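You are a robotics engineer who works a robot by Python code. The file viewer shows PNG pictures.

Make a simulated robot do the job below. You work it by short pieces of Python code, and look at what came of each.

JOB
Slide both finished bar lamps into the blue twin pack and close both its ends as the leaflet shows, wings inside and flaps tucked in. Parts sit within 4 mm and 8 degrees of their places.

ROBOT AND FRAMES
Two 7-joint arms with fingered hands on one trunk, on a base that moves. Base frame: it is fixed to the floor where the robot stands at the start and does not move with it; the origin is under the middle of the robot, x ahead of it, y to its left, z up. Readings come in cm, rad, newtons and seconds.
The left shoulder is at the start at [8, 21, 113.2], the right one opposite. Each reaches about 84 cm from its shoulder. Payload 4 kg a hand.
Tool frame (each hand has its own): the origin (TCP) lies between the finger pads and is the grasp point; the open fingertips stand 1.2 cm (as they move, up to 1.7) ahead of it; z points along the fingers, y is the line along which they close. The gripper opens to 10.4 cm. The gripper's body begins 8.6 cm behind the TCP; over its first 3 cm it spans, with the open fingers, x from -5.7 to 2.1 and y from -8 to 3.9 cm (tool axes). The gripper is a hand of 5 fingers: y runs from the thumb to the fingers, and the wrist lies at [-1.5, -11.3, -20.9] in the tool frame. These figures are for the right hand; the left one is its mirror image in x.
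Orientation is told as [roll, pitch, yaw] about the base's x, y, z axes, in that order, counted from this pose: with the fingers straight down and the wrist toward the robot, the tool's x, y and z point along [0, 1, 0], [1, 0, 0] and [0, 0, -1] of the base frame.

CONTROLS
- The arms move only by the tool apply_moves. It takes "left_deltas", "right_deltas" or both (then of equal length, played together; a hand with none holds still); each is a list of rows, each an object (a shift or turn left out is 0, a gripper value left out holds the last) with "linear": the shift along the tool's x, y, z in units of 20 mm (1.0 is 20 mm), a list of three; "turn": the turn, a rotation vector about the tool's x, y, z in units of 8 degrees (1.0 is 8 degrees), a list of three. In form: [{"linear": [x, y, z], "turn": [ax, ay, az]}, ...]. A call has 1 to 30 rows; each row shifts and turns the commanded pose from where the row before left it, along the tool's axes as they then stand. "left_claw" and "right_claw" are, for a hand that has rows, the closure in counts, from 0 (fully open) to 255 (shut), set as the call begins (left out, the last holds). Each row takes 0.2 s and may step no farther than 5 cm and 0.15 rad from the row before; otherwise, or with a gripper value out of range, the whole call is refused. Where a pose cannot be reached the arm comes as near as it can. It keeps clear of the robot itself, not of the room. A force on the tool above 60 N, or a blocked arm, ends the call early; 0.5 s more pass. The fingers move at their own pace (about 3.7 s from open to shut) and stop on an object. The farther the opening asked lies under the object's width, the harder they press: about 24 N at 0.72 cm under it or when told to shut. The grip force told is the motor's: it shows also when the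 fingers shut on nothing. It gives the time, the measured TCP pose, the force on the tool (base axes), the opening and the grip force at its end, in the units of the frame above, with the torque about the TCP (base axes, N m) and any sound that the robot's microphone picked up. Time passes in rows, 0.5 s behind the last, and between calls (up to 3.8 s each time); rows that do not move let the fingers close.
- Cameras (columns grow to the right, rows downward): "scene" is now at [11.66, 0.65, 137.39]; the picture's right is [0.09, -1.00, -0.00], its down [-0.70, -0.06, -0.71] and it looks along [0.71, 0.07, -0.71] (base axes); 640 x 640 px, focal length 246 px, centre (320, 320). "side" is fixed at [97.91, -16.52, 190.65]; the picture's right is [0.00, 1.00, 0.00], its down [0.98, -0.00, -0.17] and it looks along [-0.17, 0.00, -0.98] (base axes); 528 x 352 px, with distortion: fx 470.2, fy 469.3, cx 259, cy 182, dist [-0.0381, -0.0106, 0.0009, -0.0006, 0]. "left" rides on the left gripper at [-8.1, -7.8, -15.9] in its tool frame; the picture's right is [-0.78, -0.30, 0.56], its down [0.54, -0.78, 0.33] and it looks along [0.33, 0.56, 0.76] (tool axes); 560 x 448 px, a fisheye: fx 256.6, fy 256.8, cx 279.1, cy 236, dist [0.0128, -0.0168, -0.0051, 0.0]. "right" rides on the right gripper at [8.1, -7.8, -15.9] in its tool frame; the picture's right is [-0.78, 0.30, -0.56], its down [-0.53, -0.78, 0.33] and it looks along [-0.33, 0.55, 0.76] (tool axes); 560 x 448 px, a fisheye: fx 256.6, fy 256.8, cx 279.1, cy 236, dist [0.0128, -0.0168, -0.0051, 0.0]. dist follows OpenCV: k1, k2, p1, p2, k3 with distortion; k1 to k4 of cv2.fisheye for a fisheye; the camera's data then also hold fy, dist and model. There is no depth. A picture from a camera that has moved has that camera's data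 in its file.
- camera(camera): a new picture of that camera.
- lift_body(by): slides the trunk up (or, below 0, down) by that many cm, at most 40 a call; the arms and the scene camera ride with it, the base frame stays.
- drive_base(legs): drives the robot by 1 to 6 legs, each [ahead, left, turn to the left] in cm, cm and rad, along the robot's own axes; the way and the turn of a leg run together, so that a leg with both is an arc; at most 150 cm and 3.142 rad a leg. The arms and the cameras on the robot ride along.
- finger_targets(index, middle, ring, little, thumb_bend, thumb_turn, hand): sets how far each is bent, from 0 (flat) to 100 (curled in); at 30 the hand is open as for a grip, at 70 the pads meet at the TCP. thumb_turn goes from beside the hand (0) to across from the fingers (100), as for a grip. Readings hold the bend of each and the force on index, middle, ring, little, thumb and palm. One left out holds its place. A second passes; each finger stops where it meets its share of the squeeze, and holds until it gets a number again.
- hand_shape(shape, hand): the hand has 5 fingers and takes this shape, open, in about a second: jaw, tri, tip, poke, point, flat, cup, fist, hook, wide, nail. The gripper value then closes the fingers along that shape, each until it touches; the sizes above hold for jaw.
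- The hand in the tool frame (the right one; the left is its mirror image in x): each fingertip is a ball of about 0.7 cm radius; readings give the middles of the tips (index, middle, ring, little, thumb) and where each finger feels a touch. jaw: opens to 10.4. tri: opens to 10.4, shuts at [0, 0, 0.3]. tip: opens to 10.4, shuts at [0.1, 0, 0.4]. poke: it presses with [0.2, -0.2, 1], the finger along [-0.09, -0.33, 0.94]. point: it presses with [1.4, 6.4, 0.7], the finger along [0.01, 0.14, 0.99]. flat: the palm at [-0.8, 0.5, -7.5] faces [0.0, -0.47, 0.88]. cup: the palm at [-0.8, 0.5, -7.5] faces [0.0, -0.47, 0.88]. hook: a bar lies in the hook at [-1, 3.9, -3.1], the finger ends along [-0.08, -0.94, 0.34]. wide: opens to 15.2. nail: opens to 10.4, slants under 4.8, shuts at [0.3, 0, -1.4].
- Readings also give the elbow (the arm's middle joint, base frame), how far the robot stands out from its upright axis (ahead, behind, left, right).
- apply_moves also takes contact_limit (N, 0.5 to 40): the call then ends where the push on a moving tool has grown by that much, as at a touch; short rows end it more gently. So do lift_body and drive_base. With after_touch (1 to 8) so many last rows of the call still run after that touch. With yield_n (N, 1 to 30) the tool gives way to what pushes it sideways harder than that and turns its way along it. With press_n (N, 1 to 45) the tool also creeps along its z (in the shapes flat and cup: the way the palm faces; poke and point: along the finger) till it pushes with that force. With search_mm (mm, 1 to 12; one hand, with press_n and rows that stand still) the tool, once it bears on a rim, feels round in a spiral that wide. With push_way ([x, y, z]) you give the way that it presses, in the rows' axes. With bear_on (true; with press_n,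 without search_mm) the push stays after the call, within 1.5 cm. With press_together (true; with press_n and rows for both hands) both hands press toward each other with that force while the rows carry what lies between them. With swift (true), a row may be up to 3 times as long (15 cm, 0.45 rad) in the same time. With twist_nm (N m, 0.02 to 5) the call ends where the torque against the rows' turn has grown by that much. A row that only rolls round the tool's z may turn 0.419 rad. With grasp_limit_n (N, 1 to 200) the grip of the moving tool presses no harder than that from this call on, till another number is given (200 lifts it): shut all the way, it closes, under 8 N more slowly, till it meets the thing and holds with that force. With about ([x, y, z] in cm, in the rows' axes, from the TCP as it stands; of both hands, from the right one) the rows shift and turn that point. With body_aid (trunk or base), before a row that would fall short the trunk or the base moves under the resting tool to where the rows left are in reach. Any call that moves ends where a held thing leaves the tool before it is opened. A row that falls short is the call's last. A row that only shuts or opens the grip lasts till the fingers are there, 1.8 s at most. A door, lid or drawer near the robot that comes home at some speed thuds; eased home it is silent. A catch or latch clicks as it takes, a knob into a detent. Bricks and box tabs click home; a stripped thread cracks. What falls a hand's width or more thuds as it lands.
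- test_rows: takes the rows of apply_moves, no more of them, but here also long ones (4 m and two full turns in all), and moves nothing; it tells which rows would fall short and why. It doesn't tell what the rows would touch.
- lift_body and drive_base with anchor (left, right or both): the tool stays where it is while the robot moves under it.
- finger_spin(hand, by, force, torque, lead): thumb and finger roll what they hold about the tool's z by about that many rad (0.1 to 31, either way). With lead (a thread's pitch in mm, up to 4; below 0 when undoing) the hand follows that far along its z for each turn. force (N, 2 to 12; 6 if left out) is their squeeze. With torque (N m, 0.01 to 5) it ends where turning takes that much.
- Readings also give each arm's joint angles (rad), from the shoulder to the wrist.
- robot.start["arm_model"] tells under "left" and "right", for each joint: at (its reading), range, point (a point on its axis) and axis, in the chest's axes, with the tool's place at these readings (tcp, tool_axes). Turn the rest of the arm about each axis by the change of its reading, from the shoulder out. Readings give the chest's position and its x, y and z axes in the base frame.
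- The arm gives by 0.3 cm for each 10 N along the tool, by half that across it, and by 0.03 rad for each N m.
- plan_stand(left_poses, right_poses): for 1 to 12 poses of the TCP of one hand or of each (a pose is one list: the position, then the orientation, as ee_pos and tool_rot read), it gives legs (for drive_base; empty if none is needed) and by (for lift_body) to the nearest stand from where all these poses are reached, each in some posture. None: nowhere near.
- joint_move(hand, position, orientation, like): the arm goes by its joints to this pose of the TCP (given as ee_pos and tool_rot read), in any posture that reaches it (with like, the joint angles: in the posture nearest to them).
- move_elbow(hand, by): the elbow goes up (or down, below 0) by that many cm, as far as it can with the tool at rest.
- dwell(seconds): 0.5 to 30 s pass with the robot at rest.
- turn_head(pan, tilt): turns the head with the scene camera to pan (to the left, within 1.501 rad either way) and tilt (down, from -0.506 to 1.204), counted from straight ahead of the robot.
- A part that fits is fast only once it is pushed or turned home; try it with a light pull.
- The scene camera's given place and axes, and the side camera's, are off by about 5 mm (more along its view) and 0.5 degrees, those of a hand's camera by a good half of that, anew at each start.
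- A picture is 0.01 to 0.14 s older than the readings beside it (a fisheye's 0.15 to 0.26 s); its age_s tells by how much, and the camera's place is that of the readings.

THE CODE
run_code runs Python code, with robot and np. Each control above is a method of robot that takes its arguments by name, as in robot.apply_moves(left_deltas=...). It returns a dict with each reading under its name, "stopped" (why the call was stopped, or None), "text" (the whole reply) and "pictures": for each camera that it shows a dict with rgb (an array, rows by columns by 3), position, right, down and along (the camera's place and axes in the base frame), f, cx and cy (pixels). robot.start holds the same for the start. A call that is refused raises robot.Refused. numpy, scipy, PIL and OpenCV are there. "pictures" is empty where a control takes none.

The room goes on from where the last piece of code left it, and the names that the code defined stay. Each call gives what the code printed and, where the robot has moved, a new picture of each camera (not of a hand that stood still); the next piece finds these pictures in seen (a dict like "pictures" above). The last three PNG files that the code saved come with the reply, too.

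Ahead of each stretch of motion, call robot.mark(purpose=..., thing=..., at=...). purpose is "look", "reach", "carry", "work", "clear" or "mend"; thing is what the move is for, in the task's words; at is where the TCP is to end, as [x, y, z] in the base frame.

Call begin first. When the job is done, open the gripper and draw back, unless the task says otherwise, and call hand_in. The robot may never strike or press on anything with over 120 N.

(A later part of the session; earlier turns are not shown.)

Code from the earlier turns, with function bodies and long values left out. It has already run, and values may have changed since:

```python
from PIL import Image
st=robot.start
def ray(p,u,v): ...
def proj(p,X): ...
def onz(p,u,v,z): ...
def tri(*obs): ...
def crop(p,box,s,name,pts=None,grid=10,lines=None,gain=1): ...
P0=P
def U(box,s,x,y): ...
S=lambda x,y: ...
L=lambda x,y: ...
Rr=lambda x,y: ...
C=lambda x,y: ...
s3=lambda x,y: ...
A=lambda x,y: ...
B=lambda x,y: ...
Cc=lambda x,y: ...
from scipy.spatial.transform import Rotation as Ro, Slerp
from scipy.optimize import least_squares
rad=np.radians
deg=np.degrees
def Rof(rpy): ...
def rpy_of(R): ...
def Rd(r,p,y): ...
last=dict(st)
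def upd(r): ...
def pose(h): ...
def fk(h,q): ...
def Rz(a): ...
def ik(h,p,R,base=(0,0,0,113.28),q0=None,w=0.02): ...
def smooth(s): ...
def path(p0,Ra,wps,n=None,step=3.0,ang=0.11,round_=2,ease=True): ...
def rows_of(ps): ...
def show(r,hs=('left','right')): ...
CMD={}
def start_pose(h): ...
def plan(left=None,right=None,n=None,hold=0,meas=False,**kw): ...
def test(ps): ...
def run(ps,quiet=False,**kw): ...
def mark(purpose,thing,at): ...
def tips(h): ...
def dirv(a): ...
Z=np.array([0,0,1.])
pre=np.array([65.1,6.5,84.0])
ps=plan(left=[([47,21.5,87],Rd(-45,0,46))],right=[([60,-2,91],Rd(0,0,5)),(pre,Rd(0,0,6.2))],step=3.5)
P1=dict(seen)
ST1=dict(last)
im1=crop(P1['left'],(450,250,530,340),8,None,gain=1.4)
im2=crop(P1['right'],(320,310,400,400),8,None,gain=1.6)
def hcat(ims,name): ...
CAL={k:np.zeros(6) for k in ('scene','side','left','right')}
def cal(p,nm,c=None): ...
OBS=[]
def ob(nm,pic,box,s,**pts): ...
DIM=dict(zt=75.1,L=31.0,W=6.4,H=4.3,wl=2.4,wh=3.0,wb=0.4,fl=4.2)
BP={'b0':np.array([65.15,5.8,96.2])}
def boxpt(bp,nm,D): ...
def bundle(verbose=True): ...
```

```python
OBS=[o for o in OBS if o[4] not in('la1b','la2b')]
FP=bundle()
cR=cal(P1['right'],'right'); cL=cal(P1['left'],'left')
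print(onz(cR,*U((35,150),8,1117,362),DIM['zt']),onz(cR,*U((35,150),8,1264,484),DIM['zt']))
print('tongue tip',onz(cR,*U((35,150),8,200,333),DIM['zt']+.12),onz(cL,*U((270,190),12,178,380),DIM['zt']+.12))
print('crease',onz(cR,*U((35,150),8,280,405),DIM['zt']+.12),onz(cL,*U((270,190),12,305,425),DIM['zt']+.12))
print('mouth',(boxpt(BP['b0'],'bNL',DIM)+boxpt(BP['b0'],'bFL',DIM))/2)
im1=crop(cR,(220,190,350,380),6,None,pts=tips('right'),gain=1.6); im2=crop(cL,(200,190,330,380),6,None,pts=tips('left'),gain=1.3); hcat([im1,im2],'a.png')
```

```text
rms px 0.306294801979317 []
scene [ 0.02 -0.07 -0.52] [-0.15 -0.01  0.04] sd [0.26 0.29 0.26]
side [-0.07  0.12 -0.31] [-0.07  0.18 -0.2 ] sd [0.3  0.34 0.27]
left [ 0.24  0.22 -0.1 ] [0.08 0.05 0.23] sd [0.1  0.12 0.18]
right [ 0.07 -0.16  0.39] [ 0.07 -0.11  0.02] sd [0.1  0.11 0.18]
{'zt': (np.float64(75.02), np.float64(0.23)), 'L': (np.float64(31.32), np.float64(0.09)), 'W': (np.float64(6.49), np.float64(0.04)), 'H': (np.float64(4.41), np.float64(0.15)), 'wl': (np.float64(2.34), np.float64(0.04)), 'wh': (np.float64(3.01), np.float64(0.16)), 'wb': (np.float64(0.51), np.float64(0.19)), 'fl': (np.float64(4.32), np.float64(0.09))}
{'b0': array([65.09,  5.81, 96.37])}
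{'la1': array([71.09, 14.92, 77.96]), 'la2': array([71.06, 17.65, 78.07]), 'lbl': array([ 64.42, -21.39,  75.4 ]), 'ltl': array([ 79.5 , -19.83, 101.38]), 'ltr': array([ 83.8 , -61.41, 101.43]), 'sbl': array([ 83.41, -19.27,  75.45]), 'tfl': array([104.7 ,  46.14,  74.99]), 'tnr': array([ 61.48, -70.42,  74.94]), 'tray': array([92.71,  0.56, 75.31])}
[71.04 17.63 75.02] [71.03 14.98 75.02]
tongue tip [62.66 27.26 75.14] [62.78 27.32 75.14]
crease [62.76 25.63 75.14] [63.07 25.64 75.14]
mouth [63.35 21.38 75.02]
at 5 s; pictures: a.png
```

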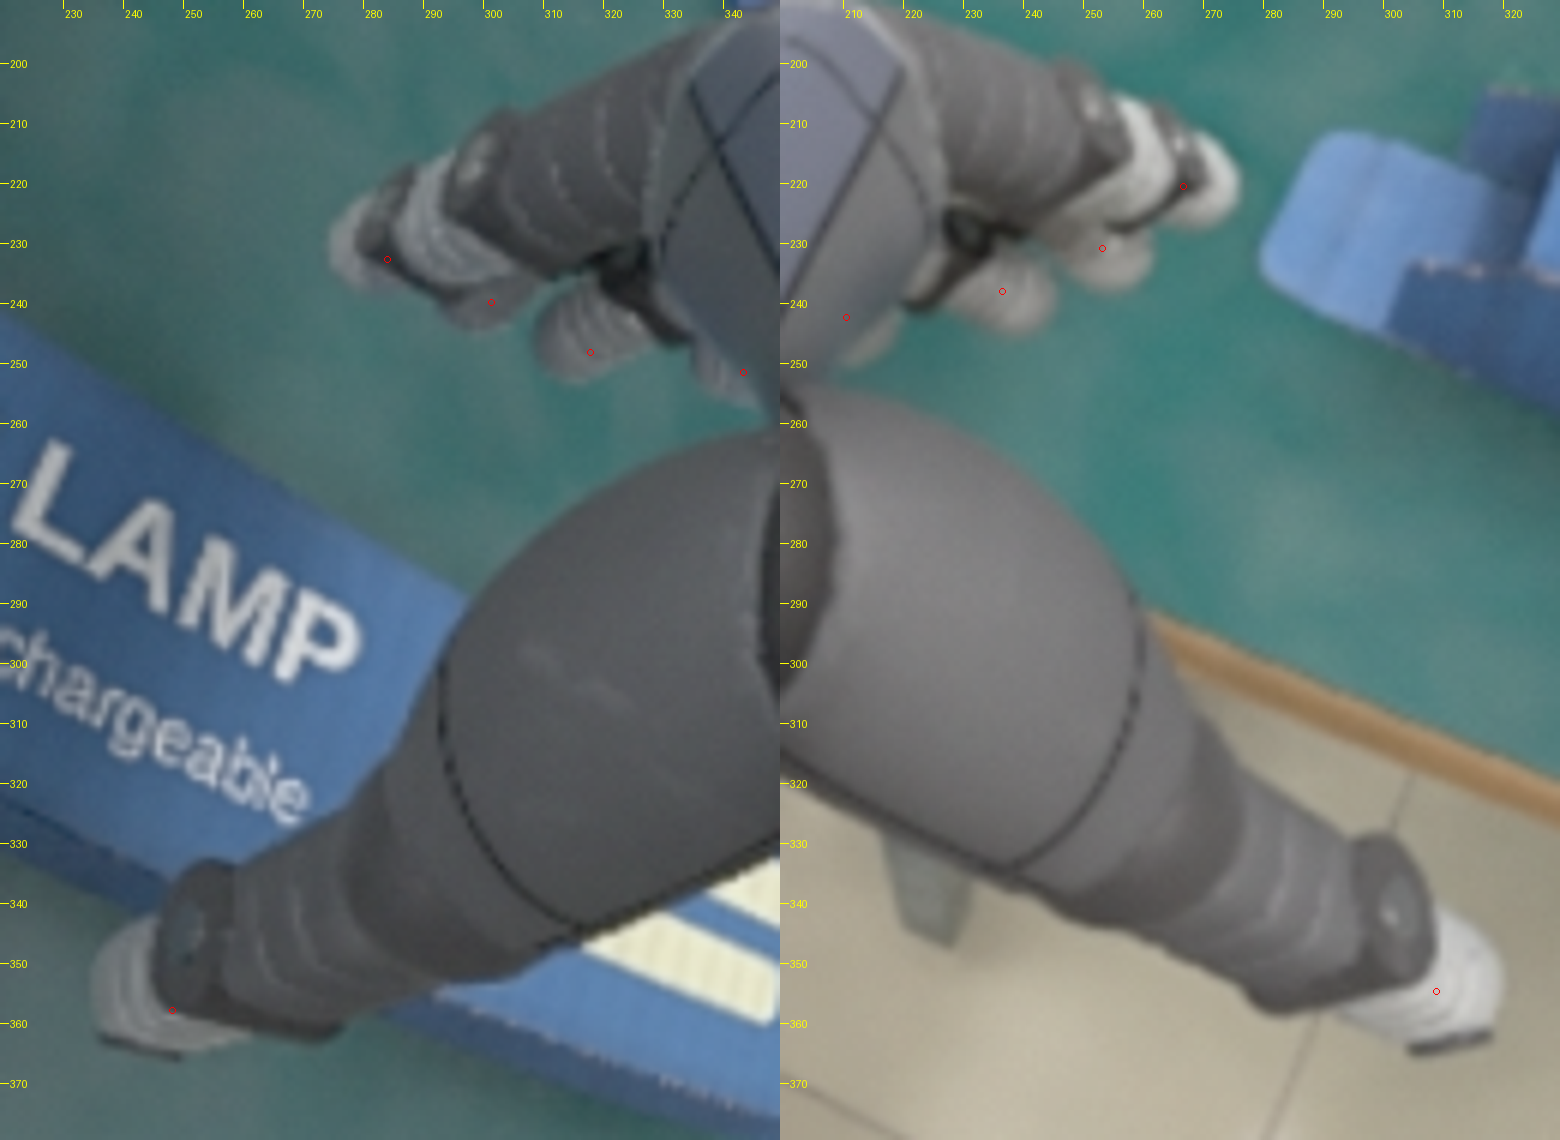

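```python
g=np.array([65.02,6.5,77.6])
mark('reach','blue twin pack',g)
r=run(plan(right=[(g,Rd(0,0,6.37))],step=1.5),right_claw=45,quiet=True)
print(r['stopped'])
r=run(plan(right=[(g,Rd(0,0,6.37))],n=1,hold=4),right_claw=255,grasp_limit_n=10)
print(last['right_fingertips'],last['right_bend'])
```

```text
None
right err [-0.08  0.12  0.05] [-0.01  0.06 -0.01]
t 8.9 stopped: None
right pos [64.94, 6.62, 77.65] rot [0.  0.1 6.4] F [0.4, -0.1, -0.4] T [-0.01, -0.01, 0.0] w 6.06 gf 10.1 ff [5.3, 2.7, 1.6, 0.1, 9.6, 0.0] q [-0.112, 1.148, -1.25, 0.787, 0.557, -1.033, 0.899] elb [35.09, -19.92, 99.98]
  | right_touch: [[0.58, 3.17, 0.39], [-1.04, 3.11, 0.36], [-2.68, 3.1, -0.02], -, [0.13, -3.29, 0.33]]
  | right joints allow a turn about the tool's z of: [0.698, -1.222]
  | robot x, y, heading: [0.01, 0.23, 0.003]
  | chest position: [0.29, 0.11, 113.19]
[[0.58, 3.69, 0.41], [-1.08, 3.67, 0.38], [-2.86, 3.66, 0.03], [-4.22, 4.29, -1.16], [0.09, -3.79, 0.23]] [47.0, 47.0, 48.0, 44.0, 47.0, 99.0]
at 9 s; pictures: scene, right, side
```

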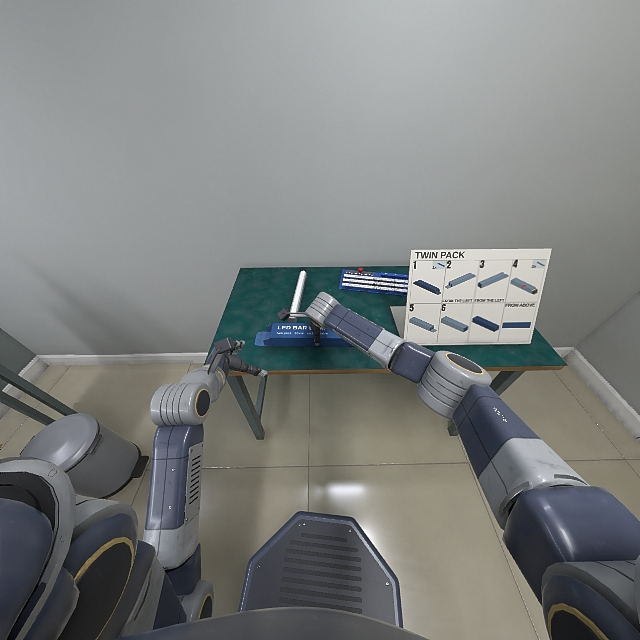

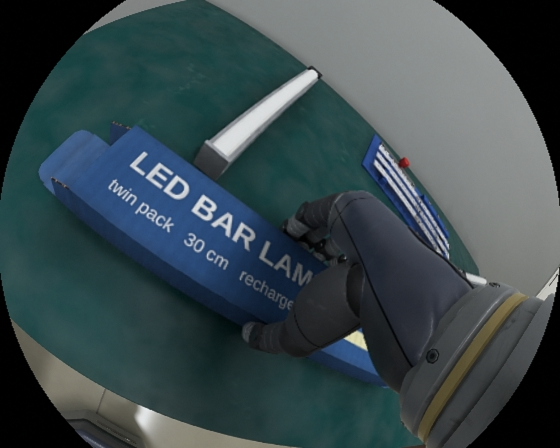

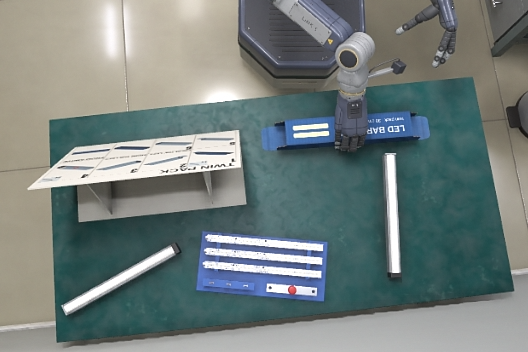

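```python
P2=dict(seen); ST2=dict(last)
g1=np.array([62.8,6.1,77.6])
mark('carry','blue twin pack',g1)
ps=plan(right=[(g+[-.2,0,0.8],Rd(0,0,10)),(g1+[.2,0,0.8],Rd(0,0,43)),(g1,Rd(0,0,46))],step=0.6,ang=0.09,round_=1)
r=run(ps,contact_limit=8)
mark('reach','left wings',pose('left')[0])
r=upd(robot.hand_shape(shape='tip',hand='left')); print(last['left_fingertips'],last['left_bend'])
```

```text
right err [-0.21  0.11  0.09] [-0.04  0.04 -0.16]
t 11.5 stopped: None
right pos [62.59, 6.21, 77.69] rot [ 0.   0.1 45.8] F [-0.3, -0.3, 1.1] T [-0.02, -0.02, -0.01] w 5.87 gf 10.2 ff [5.3, 2.4, 1.4, 0.1, 9.2, 0.1] q [0.058, 1.108, -1.21, 0.86, 1.047, -0.876, -0.087] elb [34.45, -24.35, 99.12]
  | right_touch: [[0.61, 3.15, 0.39], [-1.04, 3.12, 0.43], [-2.76, 3.05, -0.03], -, [0.0, -3.3, 0.32]]
  | right joints allow a turn about the tool's z of: [1.571, -0.698]
  | robot x, y, heading: [0.01, 0.23, 0.003]
  | chest position: [0.3, 0.1, 113.17]
[[-0.01, 5.84, 0.25], [0.91, -0.39, -4.21], [2.56, -0.68, -5.07], [3.59, -0.89, -5.52], [-0.01, -5.86, 0.3]] [31.0, 90.0, 93.0, 92.0, 33.0, 97.0]
at 12 s; pictures: scene, right, left, side
```

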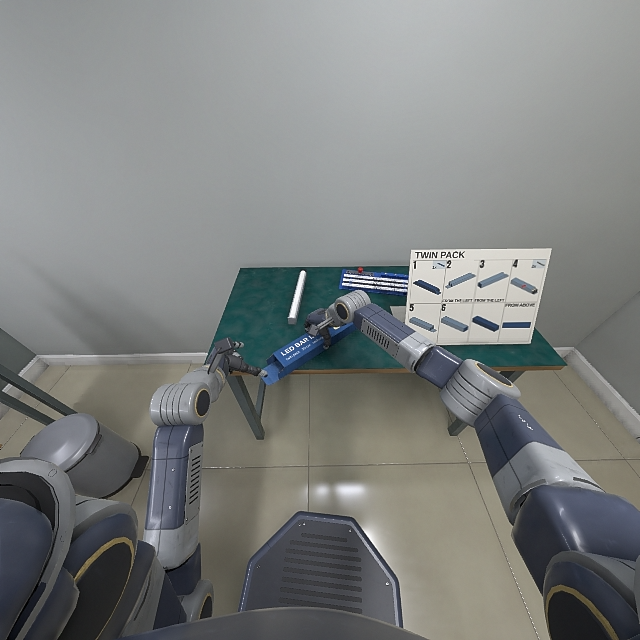

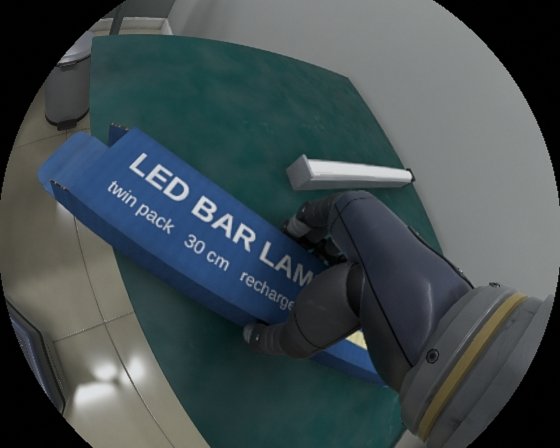

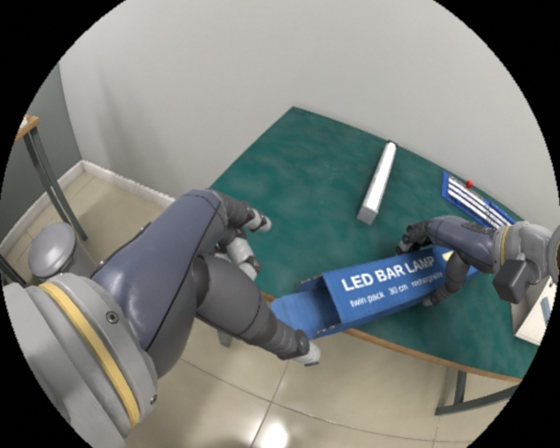

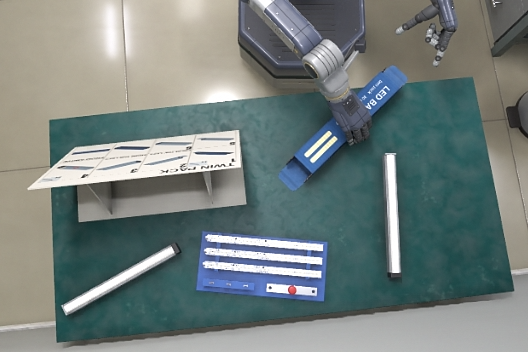

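```python
P3=dict(seen); ST3=dict(last)
BP['b1']=np.array([63.3,5.6,136.0])
class End:
    def __init__(s,bp,side,z=None):
        s.a=dirv(bp[2])*(1 if side=='L' else -1); s.l=np.cross(Z,-s.a)
        s.o=np.array([bp[0],bp[1],DIM['zt'] if z is None else z])+s.a*DIM['L']/2
        s.yaw=deg(np.arctan2(-s.a[1],-s.a[0]))
    def __call__(s,a,l,h): return s.o+a*s.a+l*s.l+h*Z
    def inv(s,X): X=np.array(X)-s.o; return np.stack([X@s.a,X@s.l,X@Z],-1)
    def wire(s,wl=0,wr=0,f=0,t=0,body=True):
        W=DIM['W']/2;H=DIM['H'];Ls=[]
        def poly(p,cl=False):
            p=[s(*k) for k in p]; Ls.extend(zip(p[:-1],p[1:]))
            if cl: Ls.append((p[-1],p[0]))
        poly([(0,W,0),(0,W,H),(0,-W,H),(0,-W,0)],True)
        if body:
            for l in(W,-W):
                for h in(0,H): poly([(0,l,h),(-DIM['L'],l,h)])
            poly([(-DIM['L'],W,H),(-DIM['L'],-W,H)])
        for sg,an in((1,wl),(-1,wr)):
            if an is None: continue
            c,n=DIM['wl']*np.cos(rad(an)),DIM['wl']*np.sin(rad(an)); w=W-.07
            poly([(0,sg*w,H-.4),(c,sg*(w-n),DIM['wh']),(c,sg*(w-n),DIM['wb']),(0,sg*w,.3)])
        if f is not None:
            c=np.array([np.cos(rad(f)),np.sin(rad(f))])*DIM['fl']+[0,.07]; e=c+1.65*np.array([np.cos(rad(f+t)),np.sin(rad(f+t))]); w=W-.1
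            poly([(0,w,.07),(c[0],w,c[1]),(c[0],-w,c[1]),(0,-w,.07)]); m=(c+e)/2
            poly([(c[0],w-.2,c[1]),(m[0],w-.25,m[1]),(e[0],w-1,e[1]),(e[0],1-w,e[1]),(m[0],.25-w,m[1]),(c[0],.2-w,c[1])])
        return Ls
def view(nm,X,half,s,lines=None,pts=None,pics=None,gain=1.5,name=None,grid=10):
    p=cal((pics or seen)[nm],nm); u,v=proj(p,X)[0]
    hx,hy=(half,half) if np.isscalar(half) else half
    box=(int(u-hx),int(v-hy),int(u-hx)+2*hx,int(v-hy)+2*hy); print(nm,'box',box,'s',s)
    return crop(p,box,s,name,pts=pts,lines=lines,gain=gain,grid=grid)
E=End(BP['b1'],'L')
hcat([view('right',E(1.5,0,2.5),60,6,E.wire()),view('left',E(1.5,0,2.5),50,8,E.wire())],'a.png')
hcat([view('right',E(1.5,0,2.5),60,6),view('left',E(1.5,0,2.5),50,8)],'b.png')
view('side',E(-15,0,2),75,7,E.wire(),name='c.png',gain=1)
```

```text
right box (27, 102, 147, 222) s 6
left box (266, 259, 366, 359) s 8
right box (27, 102, 147, 222) s 6
left box (266, 259, 366, 359) s 8
side box (272, 47, 422, 197) s 7
at 12 s; pictures: a.png, b.png, c.png
```

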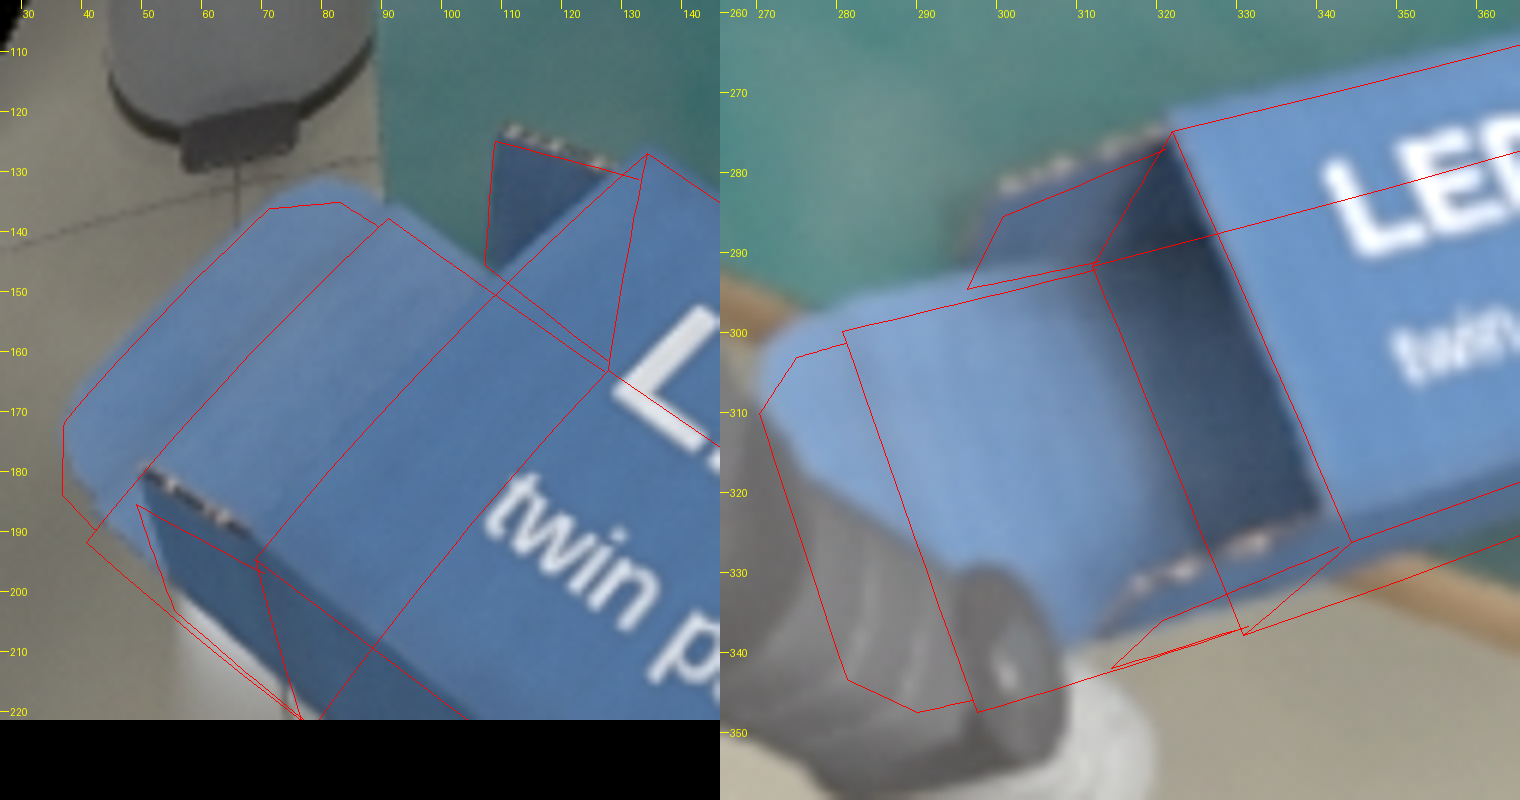

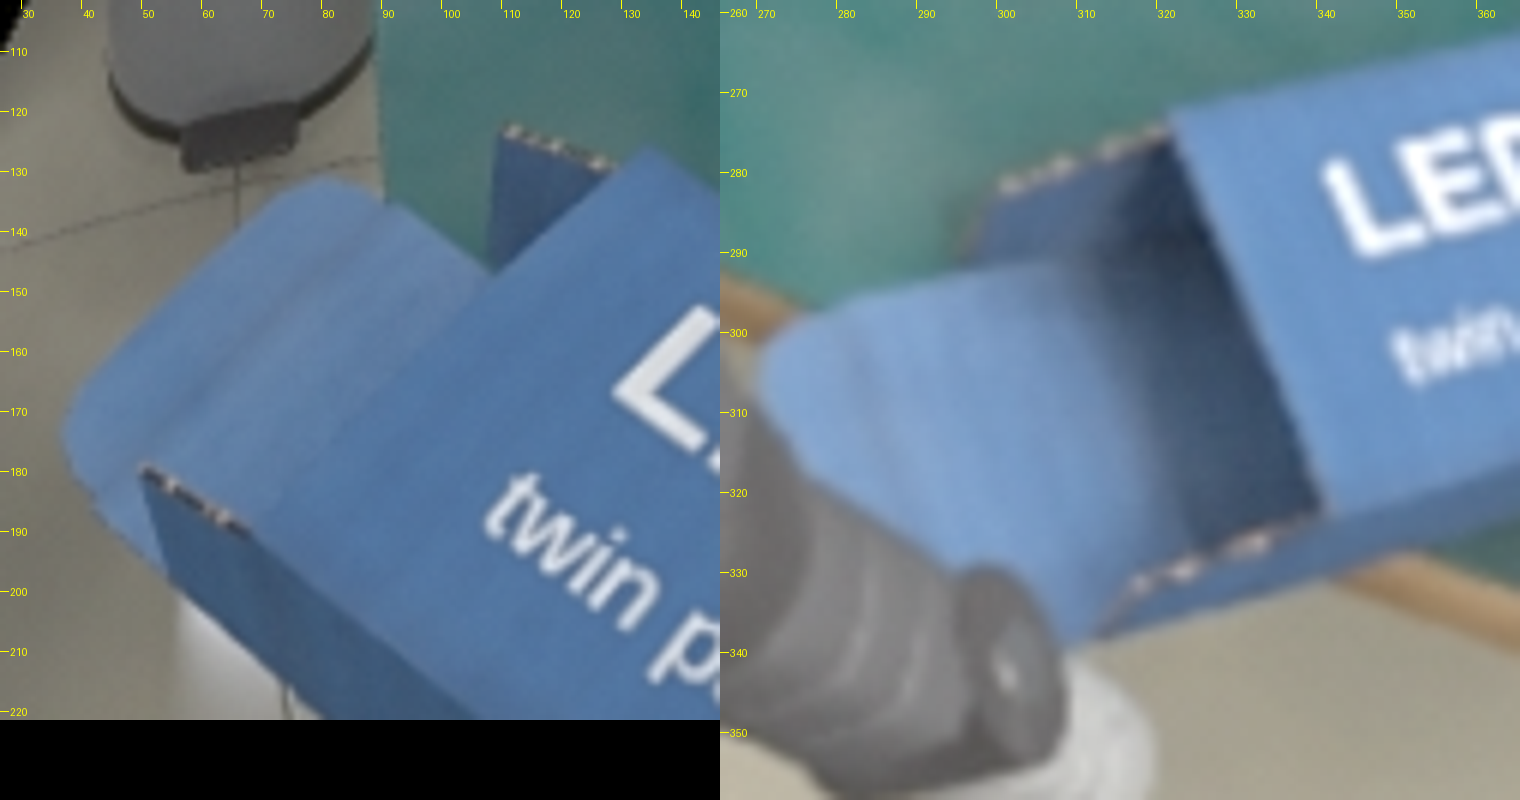

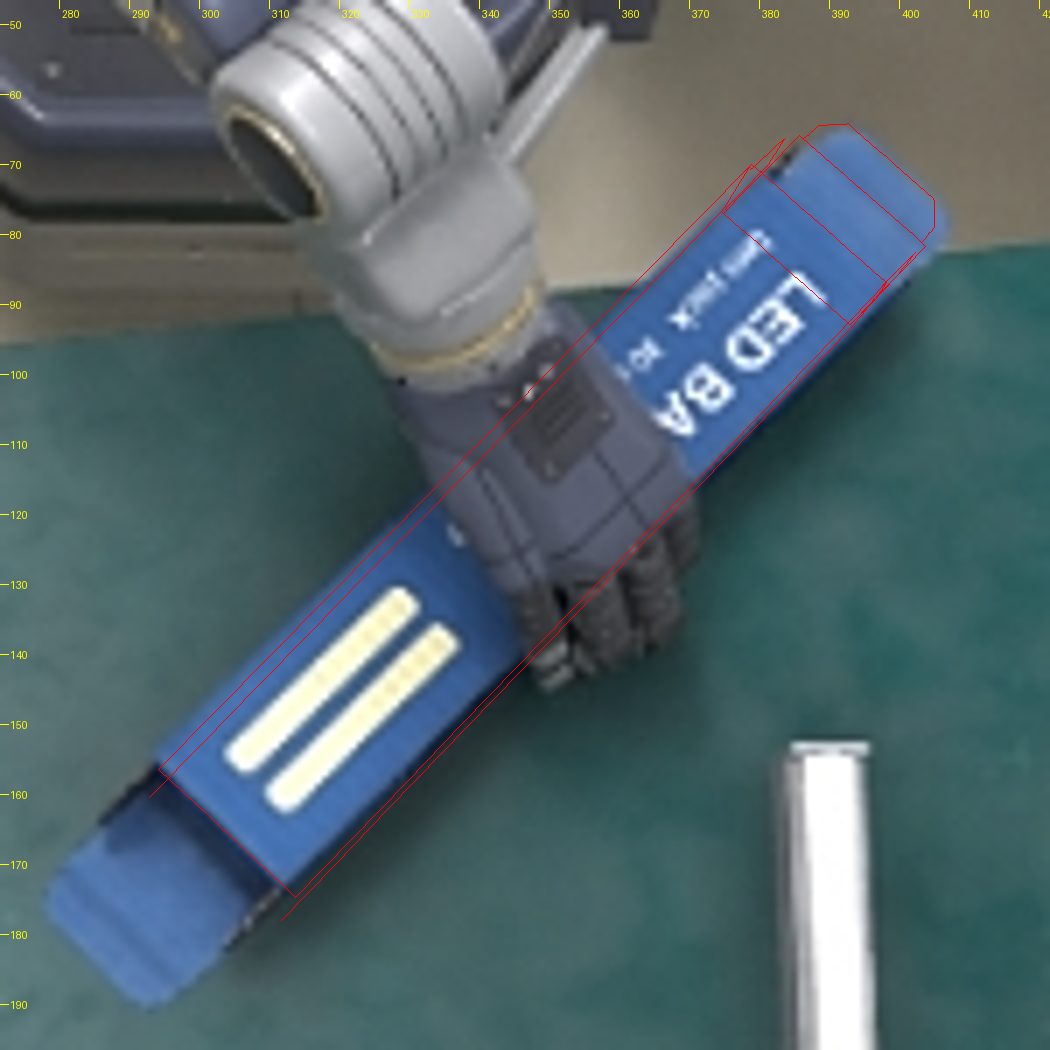

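```python
ob('right',P3['right'],(27,102),6,b1_tFL=(648,143),b1_tNL=(250,538),b1_wFL=(503,127),b1_wNL=(141,468),b1_cFL=(400,201),b1_cNL=(90,512))
ob('left',P3['left'],(266,259),8,b1_tFL=(1168-720,108),b1_tNL=(1335-720,520),b1_wFL=(995-720,188),b1_wNL=(1128-720,588))
ob('side',P3['side'],(272,47),7,b1_tNR=(156,760),b1_tFR=(284,886),b1_wNR=(98,822),b1_wFR=(226,944),b1_wNL=(797,150))
FP=bundle()
E=End(BP['b1'],'L'); print(E.o,E.yaw)
print(E.inv(tips('left')))
hcat([view('right',E(1.5,0,2.5),60,6,E.wire()),view('left',E(1.5,0,2.5),50,8,E.wire())],'a.png')
```

```text
rms px 0.383040861333918 [('left', 'b1_wNL', [1.6, 0.7])]
scene [ 0.07 -0.09 -0.75] [-0.19  0.04  0.11] sd [0.27 0.3  0.25]
side [-0.26  0.11 -0.52] [ 0.02  0.2  -0.16] sd [0.32 0.33 0.28]
left [ 0.27  0.39 -0.47] [ 0.24 -0.02  0.24] sd [0.1  0.13 0.15]
right [ 0.28 -0.14  0.2 ] [-0.15 -0.22  0.02] sd [0.09 0.07 0.14]
{'zt': (np.float64(75.09), np.float64(0.12)), 'L': (np.float64(31.38), np.float64(0.08)), 'W': (np.float64(6.5), np.float64(0.03)), 'H': (np.float64(4.43), np.float64(0.09)), 'wl': (np.float64(2.37), np.float64(0.03)), 'wh': (np.float64(3.04), np.float64(0.09)), 'wb': (np.float64(0.52), np.float64(0.14)), 'fl': (np.float64(4.36), np.float64(0.06))}
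{'b0': array([64.95,  5.69, 96.25]), 'b1': array([ 63.06,   5.44, 134.43])}
{'la1': array([70.99, 14.79, 78.08]), 'la2': array([70.96, 17.53, 78.18]), 'lbl': array([ 64.23, -21.53,  75.5 ]), 'ltl': array([ 79.36, -20.01, 101.46]), 'ltr': array([ 83.64, -61.64, 101.48]), 'sbl': array([ 83.26, -19.41,  75.58]), 'tfl': array([104.57,  45.97,  75.28]), 'tnr': array([ 61.24, -70.64,  75.  ]), 'tray': array([92.57,  0.41, 75.33])}
[52.07 16.65 75.09] -45.568282680261255
[[ 7.28  5.54 11.8 ]
 [10.92 -0.78 14.3 ]
 [12.69 -1.12 13.74]
 [13.73 -1.36 13.33]
 [ 6.94 -6.15 11.76]]
right box (28, 99, 148, 219) s 6
left box (264, 256, 364, 356) s 8
at 12 s; pictures: a.png
```

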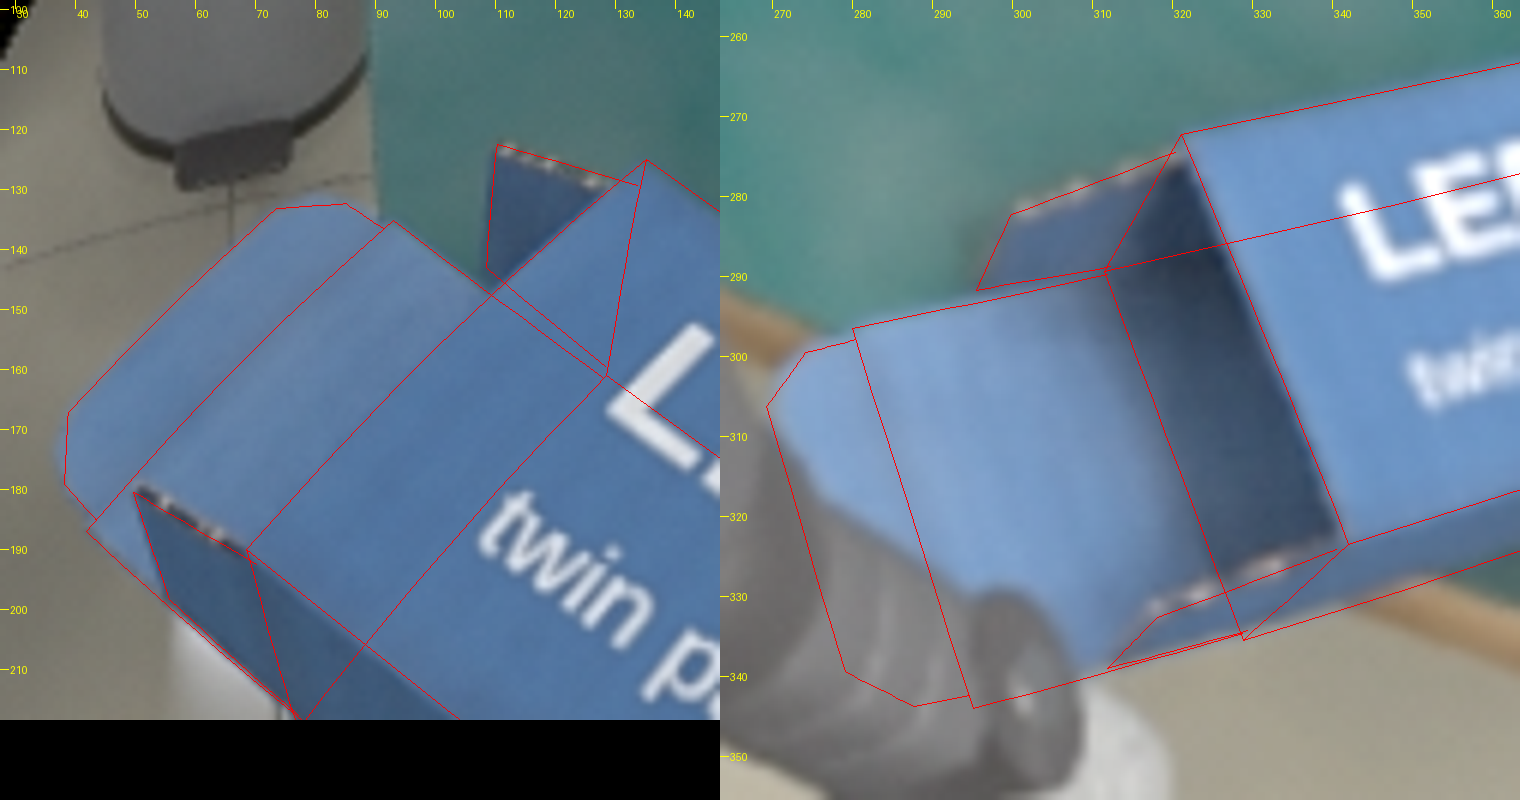

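```python
RW=Rd(-45,0,E.yaw+90)
def at_tip(X,R,off=(0,0,0.3)): return (np.array(X)-R@np.array(off,float),R)
claw=lambda w:int(round(255*(1-w/10.4)))
w0=at_tip(E(1.6,0,2.0),RW)
mark('reach','left wings',w0[0])
r=run(plan(left=[w0],step=1.8),left_claw=claw(8.2))
print(E.inv(tips('left')))
hcat([view('right',E(1.5,0,2.5),70,5,E.wire(),tips('left')[[0,4]]),view('left',E(1.5,0,2.5),80,5,E.wire(),tips('left')[[0,4]])],'a.png') if False else None
```

```text
left err [-0.14 -0.09 -0.05] [ 0.05 -0.19 -0.26]
t 14.8 stopped: None
left pos [50.66, 17.85, 77.26] rot [-45.1  -0.2  44.2] F [1.0, 0.9, 0.4] T [0.01, 0.02, -0.03] w 8.25 gf 0.0 ff [0.1, 0.0, 0.1, 0.0, 0.0, 0.1] q [-0.082, -0.138, 0.086, 1.887, -0.009, -0.773, 1.052] elb [1.84, 21.08, 83.66]
  | right_touch: [[0.53, 3.21, 0.43], [-1.21, 3.16, 0.41], [-2.62, 3.13, 0.0], -, [-0.02, -3.32, 0.27]]
  | left joints allow a turn about the tool's z of: [0.349, -2.269]
  | robot x, y, heading: [0.01, 0.23, 0.003]
  | chest position: [0.3, 0.09, 113.16]
[[ 1.57  4.6   1.88]
 [ 5.78 -0.57  4.83]
 [ 7.49 -0.85  4.38]
 [ 8.74 -0.92  3.95]
 [ 1.67 -5.04  2.01]]
at 15 s; pictures: scene, left, side
```

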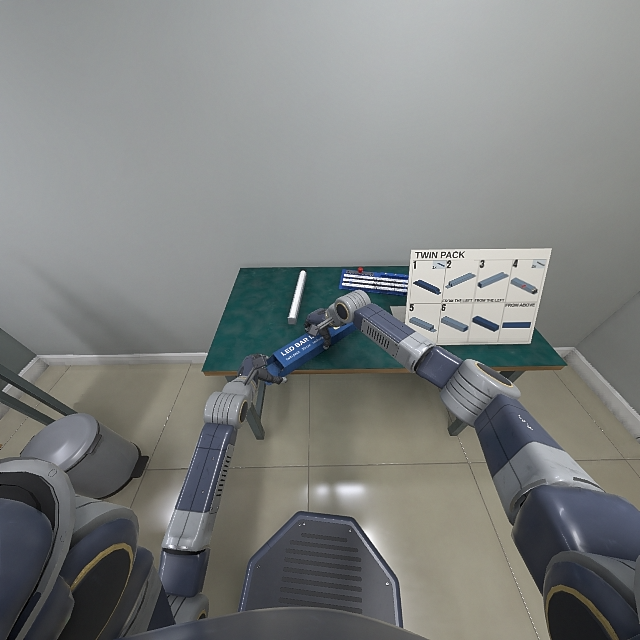

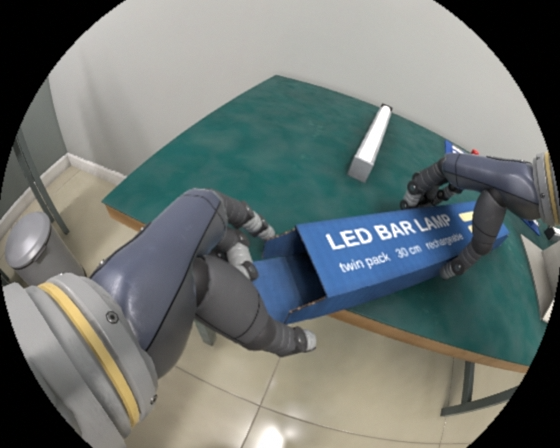

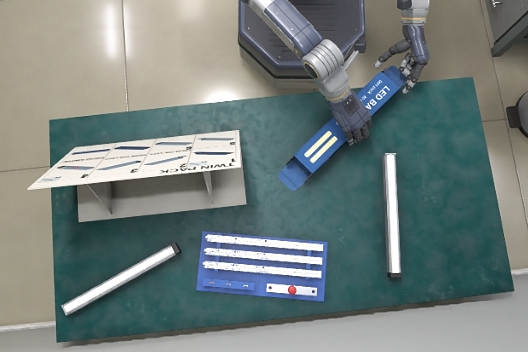

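```python
def snap(names=('left','right','scene','side')):
    out={}
    for n in names:
        r=robot.camera(camera=n); out[n]=r['pictures'][n]
    return out
def both(E,X,pics,lines=None,pts=None,name='a.png',hr=70,hl=80):
    hcat([view('right',X,hr,round(400/hr),lines,pts,pics),view('left',X,hl,round(400/hl),lines,pts,pics)],name)
P4=snap(); ST4=dict(last)
both(E,E(1.5,0,2.5),P4,E.wire(),tips('left')[[0,4]])
both(E,E(1.5,0,2.5),P4,name='b.png')
```

```text
right box (18, 89, 158, 229) s 6
left box (205, 193, 365, 353) s 5
right box (18, 89, 158, 229) s 6
left box (205, 193, 365, 353) s 5
at 15 s; pictures: a.png, b.png
```

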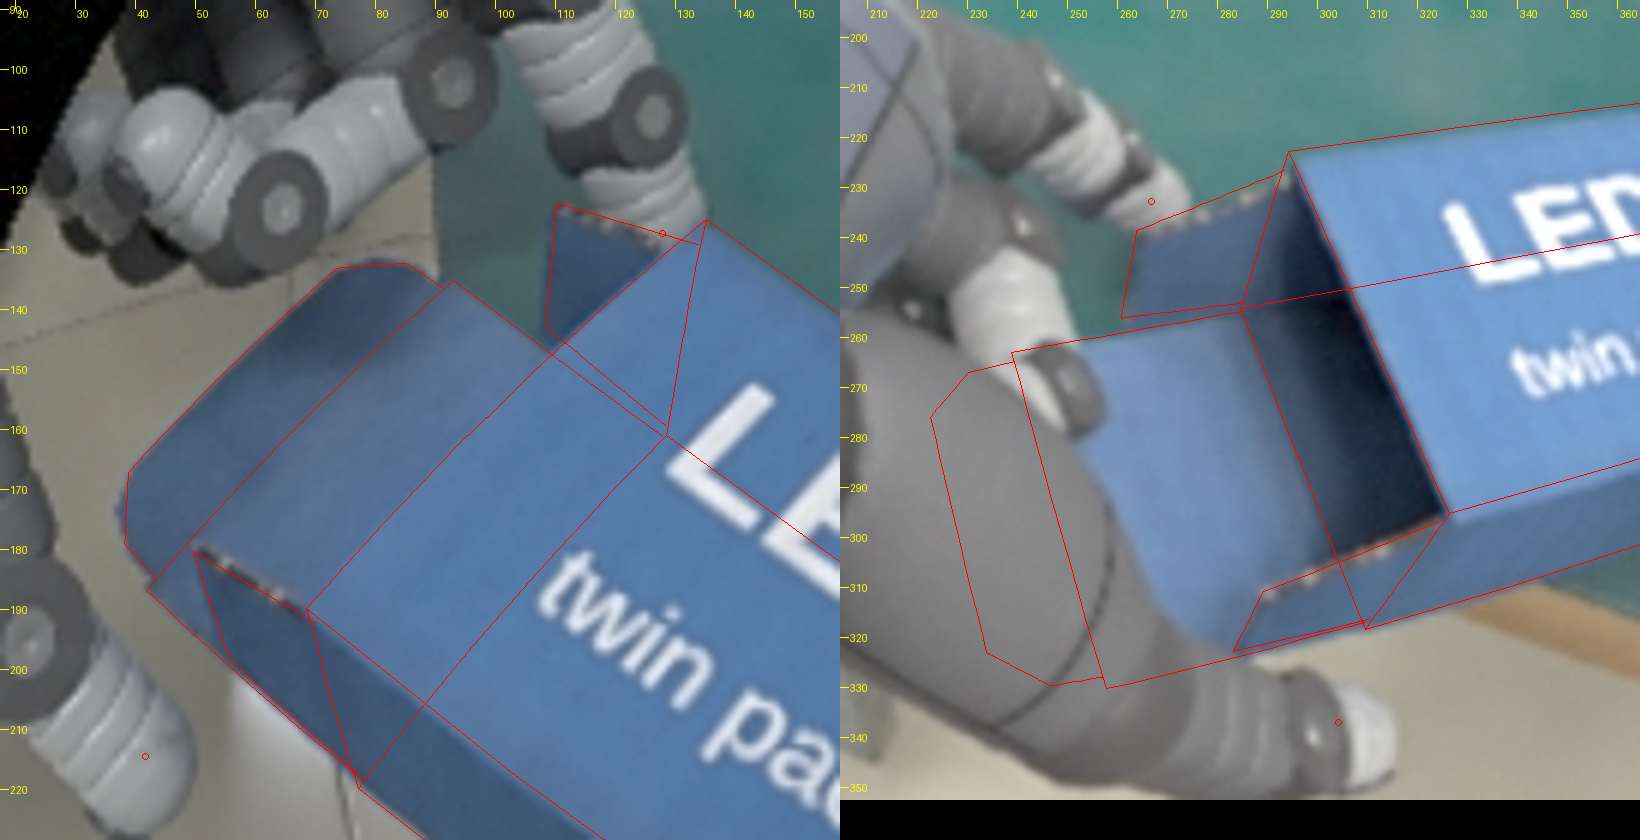

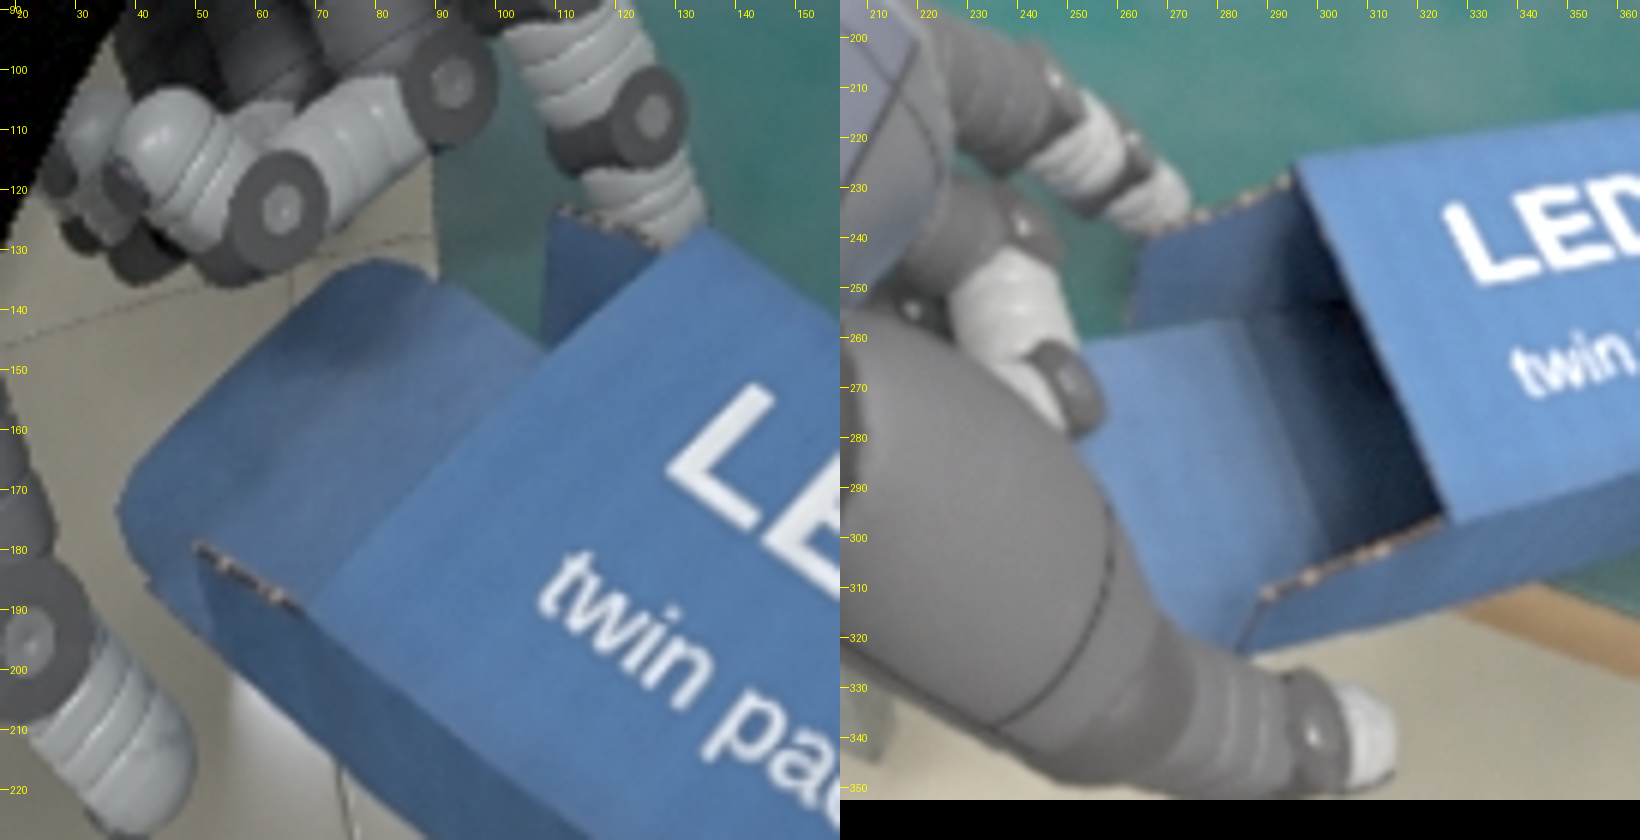

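```python
w1=at_tip(E(1.5,0.1,2.0),RW)
mark('work','left wings',w1[0])
r=run(plan(left=[w1],n=10),left_claw=claw(2.2),grasp_limit_n=10)
print(E.inv(tips('left')),last['left_fingertips'],last['left_bend'])
P5=snap(('left','right'))
both(E,E(1.5,0,2.5),P5,E.wire(64,64),tips('left')[[0,4]])
```

```text
left err [-0.14  0.07  0.03] [ 0.05 -0.19 -0.26]
t 18.1 stopped: None
left pos [50.8, 18.01, 77.34] rot [-45.1  -0.2  44.2] F [-1.4, 0.7, -0.8] T [0.0, 0.02, -0.03] w 2.15 gf 1.1 ff [0.4, 0.0, 0.0, 0.1, 0.5, 0.0] q [-0.082, -0.129, 0.087, 1.881, -0.007, -0.778, 1.049] elb [2.16, 21.31, 83.69]
  | left_touch: [[-0.35, 1.5, 0.97], -, -, -, [-0.44, -1.24, 0.69]]
  | right_touch: [[0.53, 3.21, 0.37], [-1.16, 3.13, 0.38], [-2.71, 3.12, -0.04], -, [-0.02, -3.34, 0.34]]
  | left joints allow a turn about the tool's z of: [0.349, -2.269]
  | robot x, y, heading: [0.01, 0.23, 0.003]
  | chest position: [0.3, 0.09, 113.17]
[[ 1.57  1.69  2.05]
 [ 6.11 -0.33  5.18]
 [ 7.82 -0.55  4.63]
 [ 8.97 -0.71  4.24]
 [ 1.67 -1.66  2.03]] [[-0.06, 1.65, 0.35], [0.92, -0.39, -5.08], [2.51, -0.61, -5.9], [3.6, -0.78, -6.44], [0.01, -1.7, 0.29]] [63.0, 95.0, 97.0, 98.0, 62.0, 100.0]
right box (18, 89, 158, 229) s 6
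left box (203, 195, 363, 355) s 5
at 18 s; pictures: scene, left, side, a.png
```

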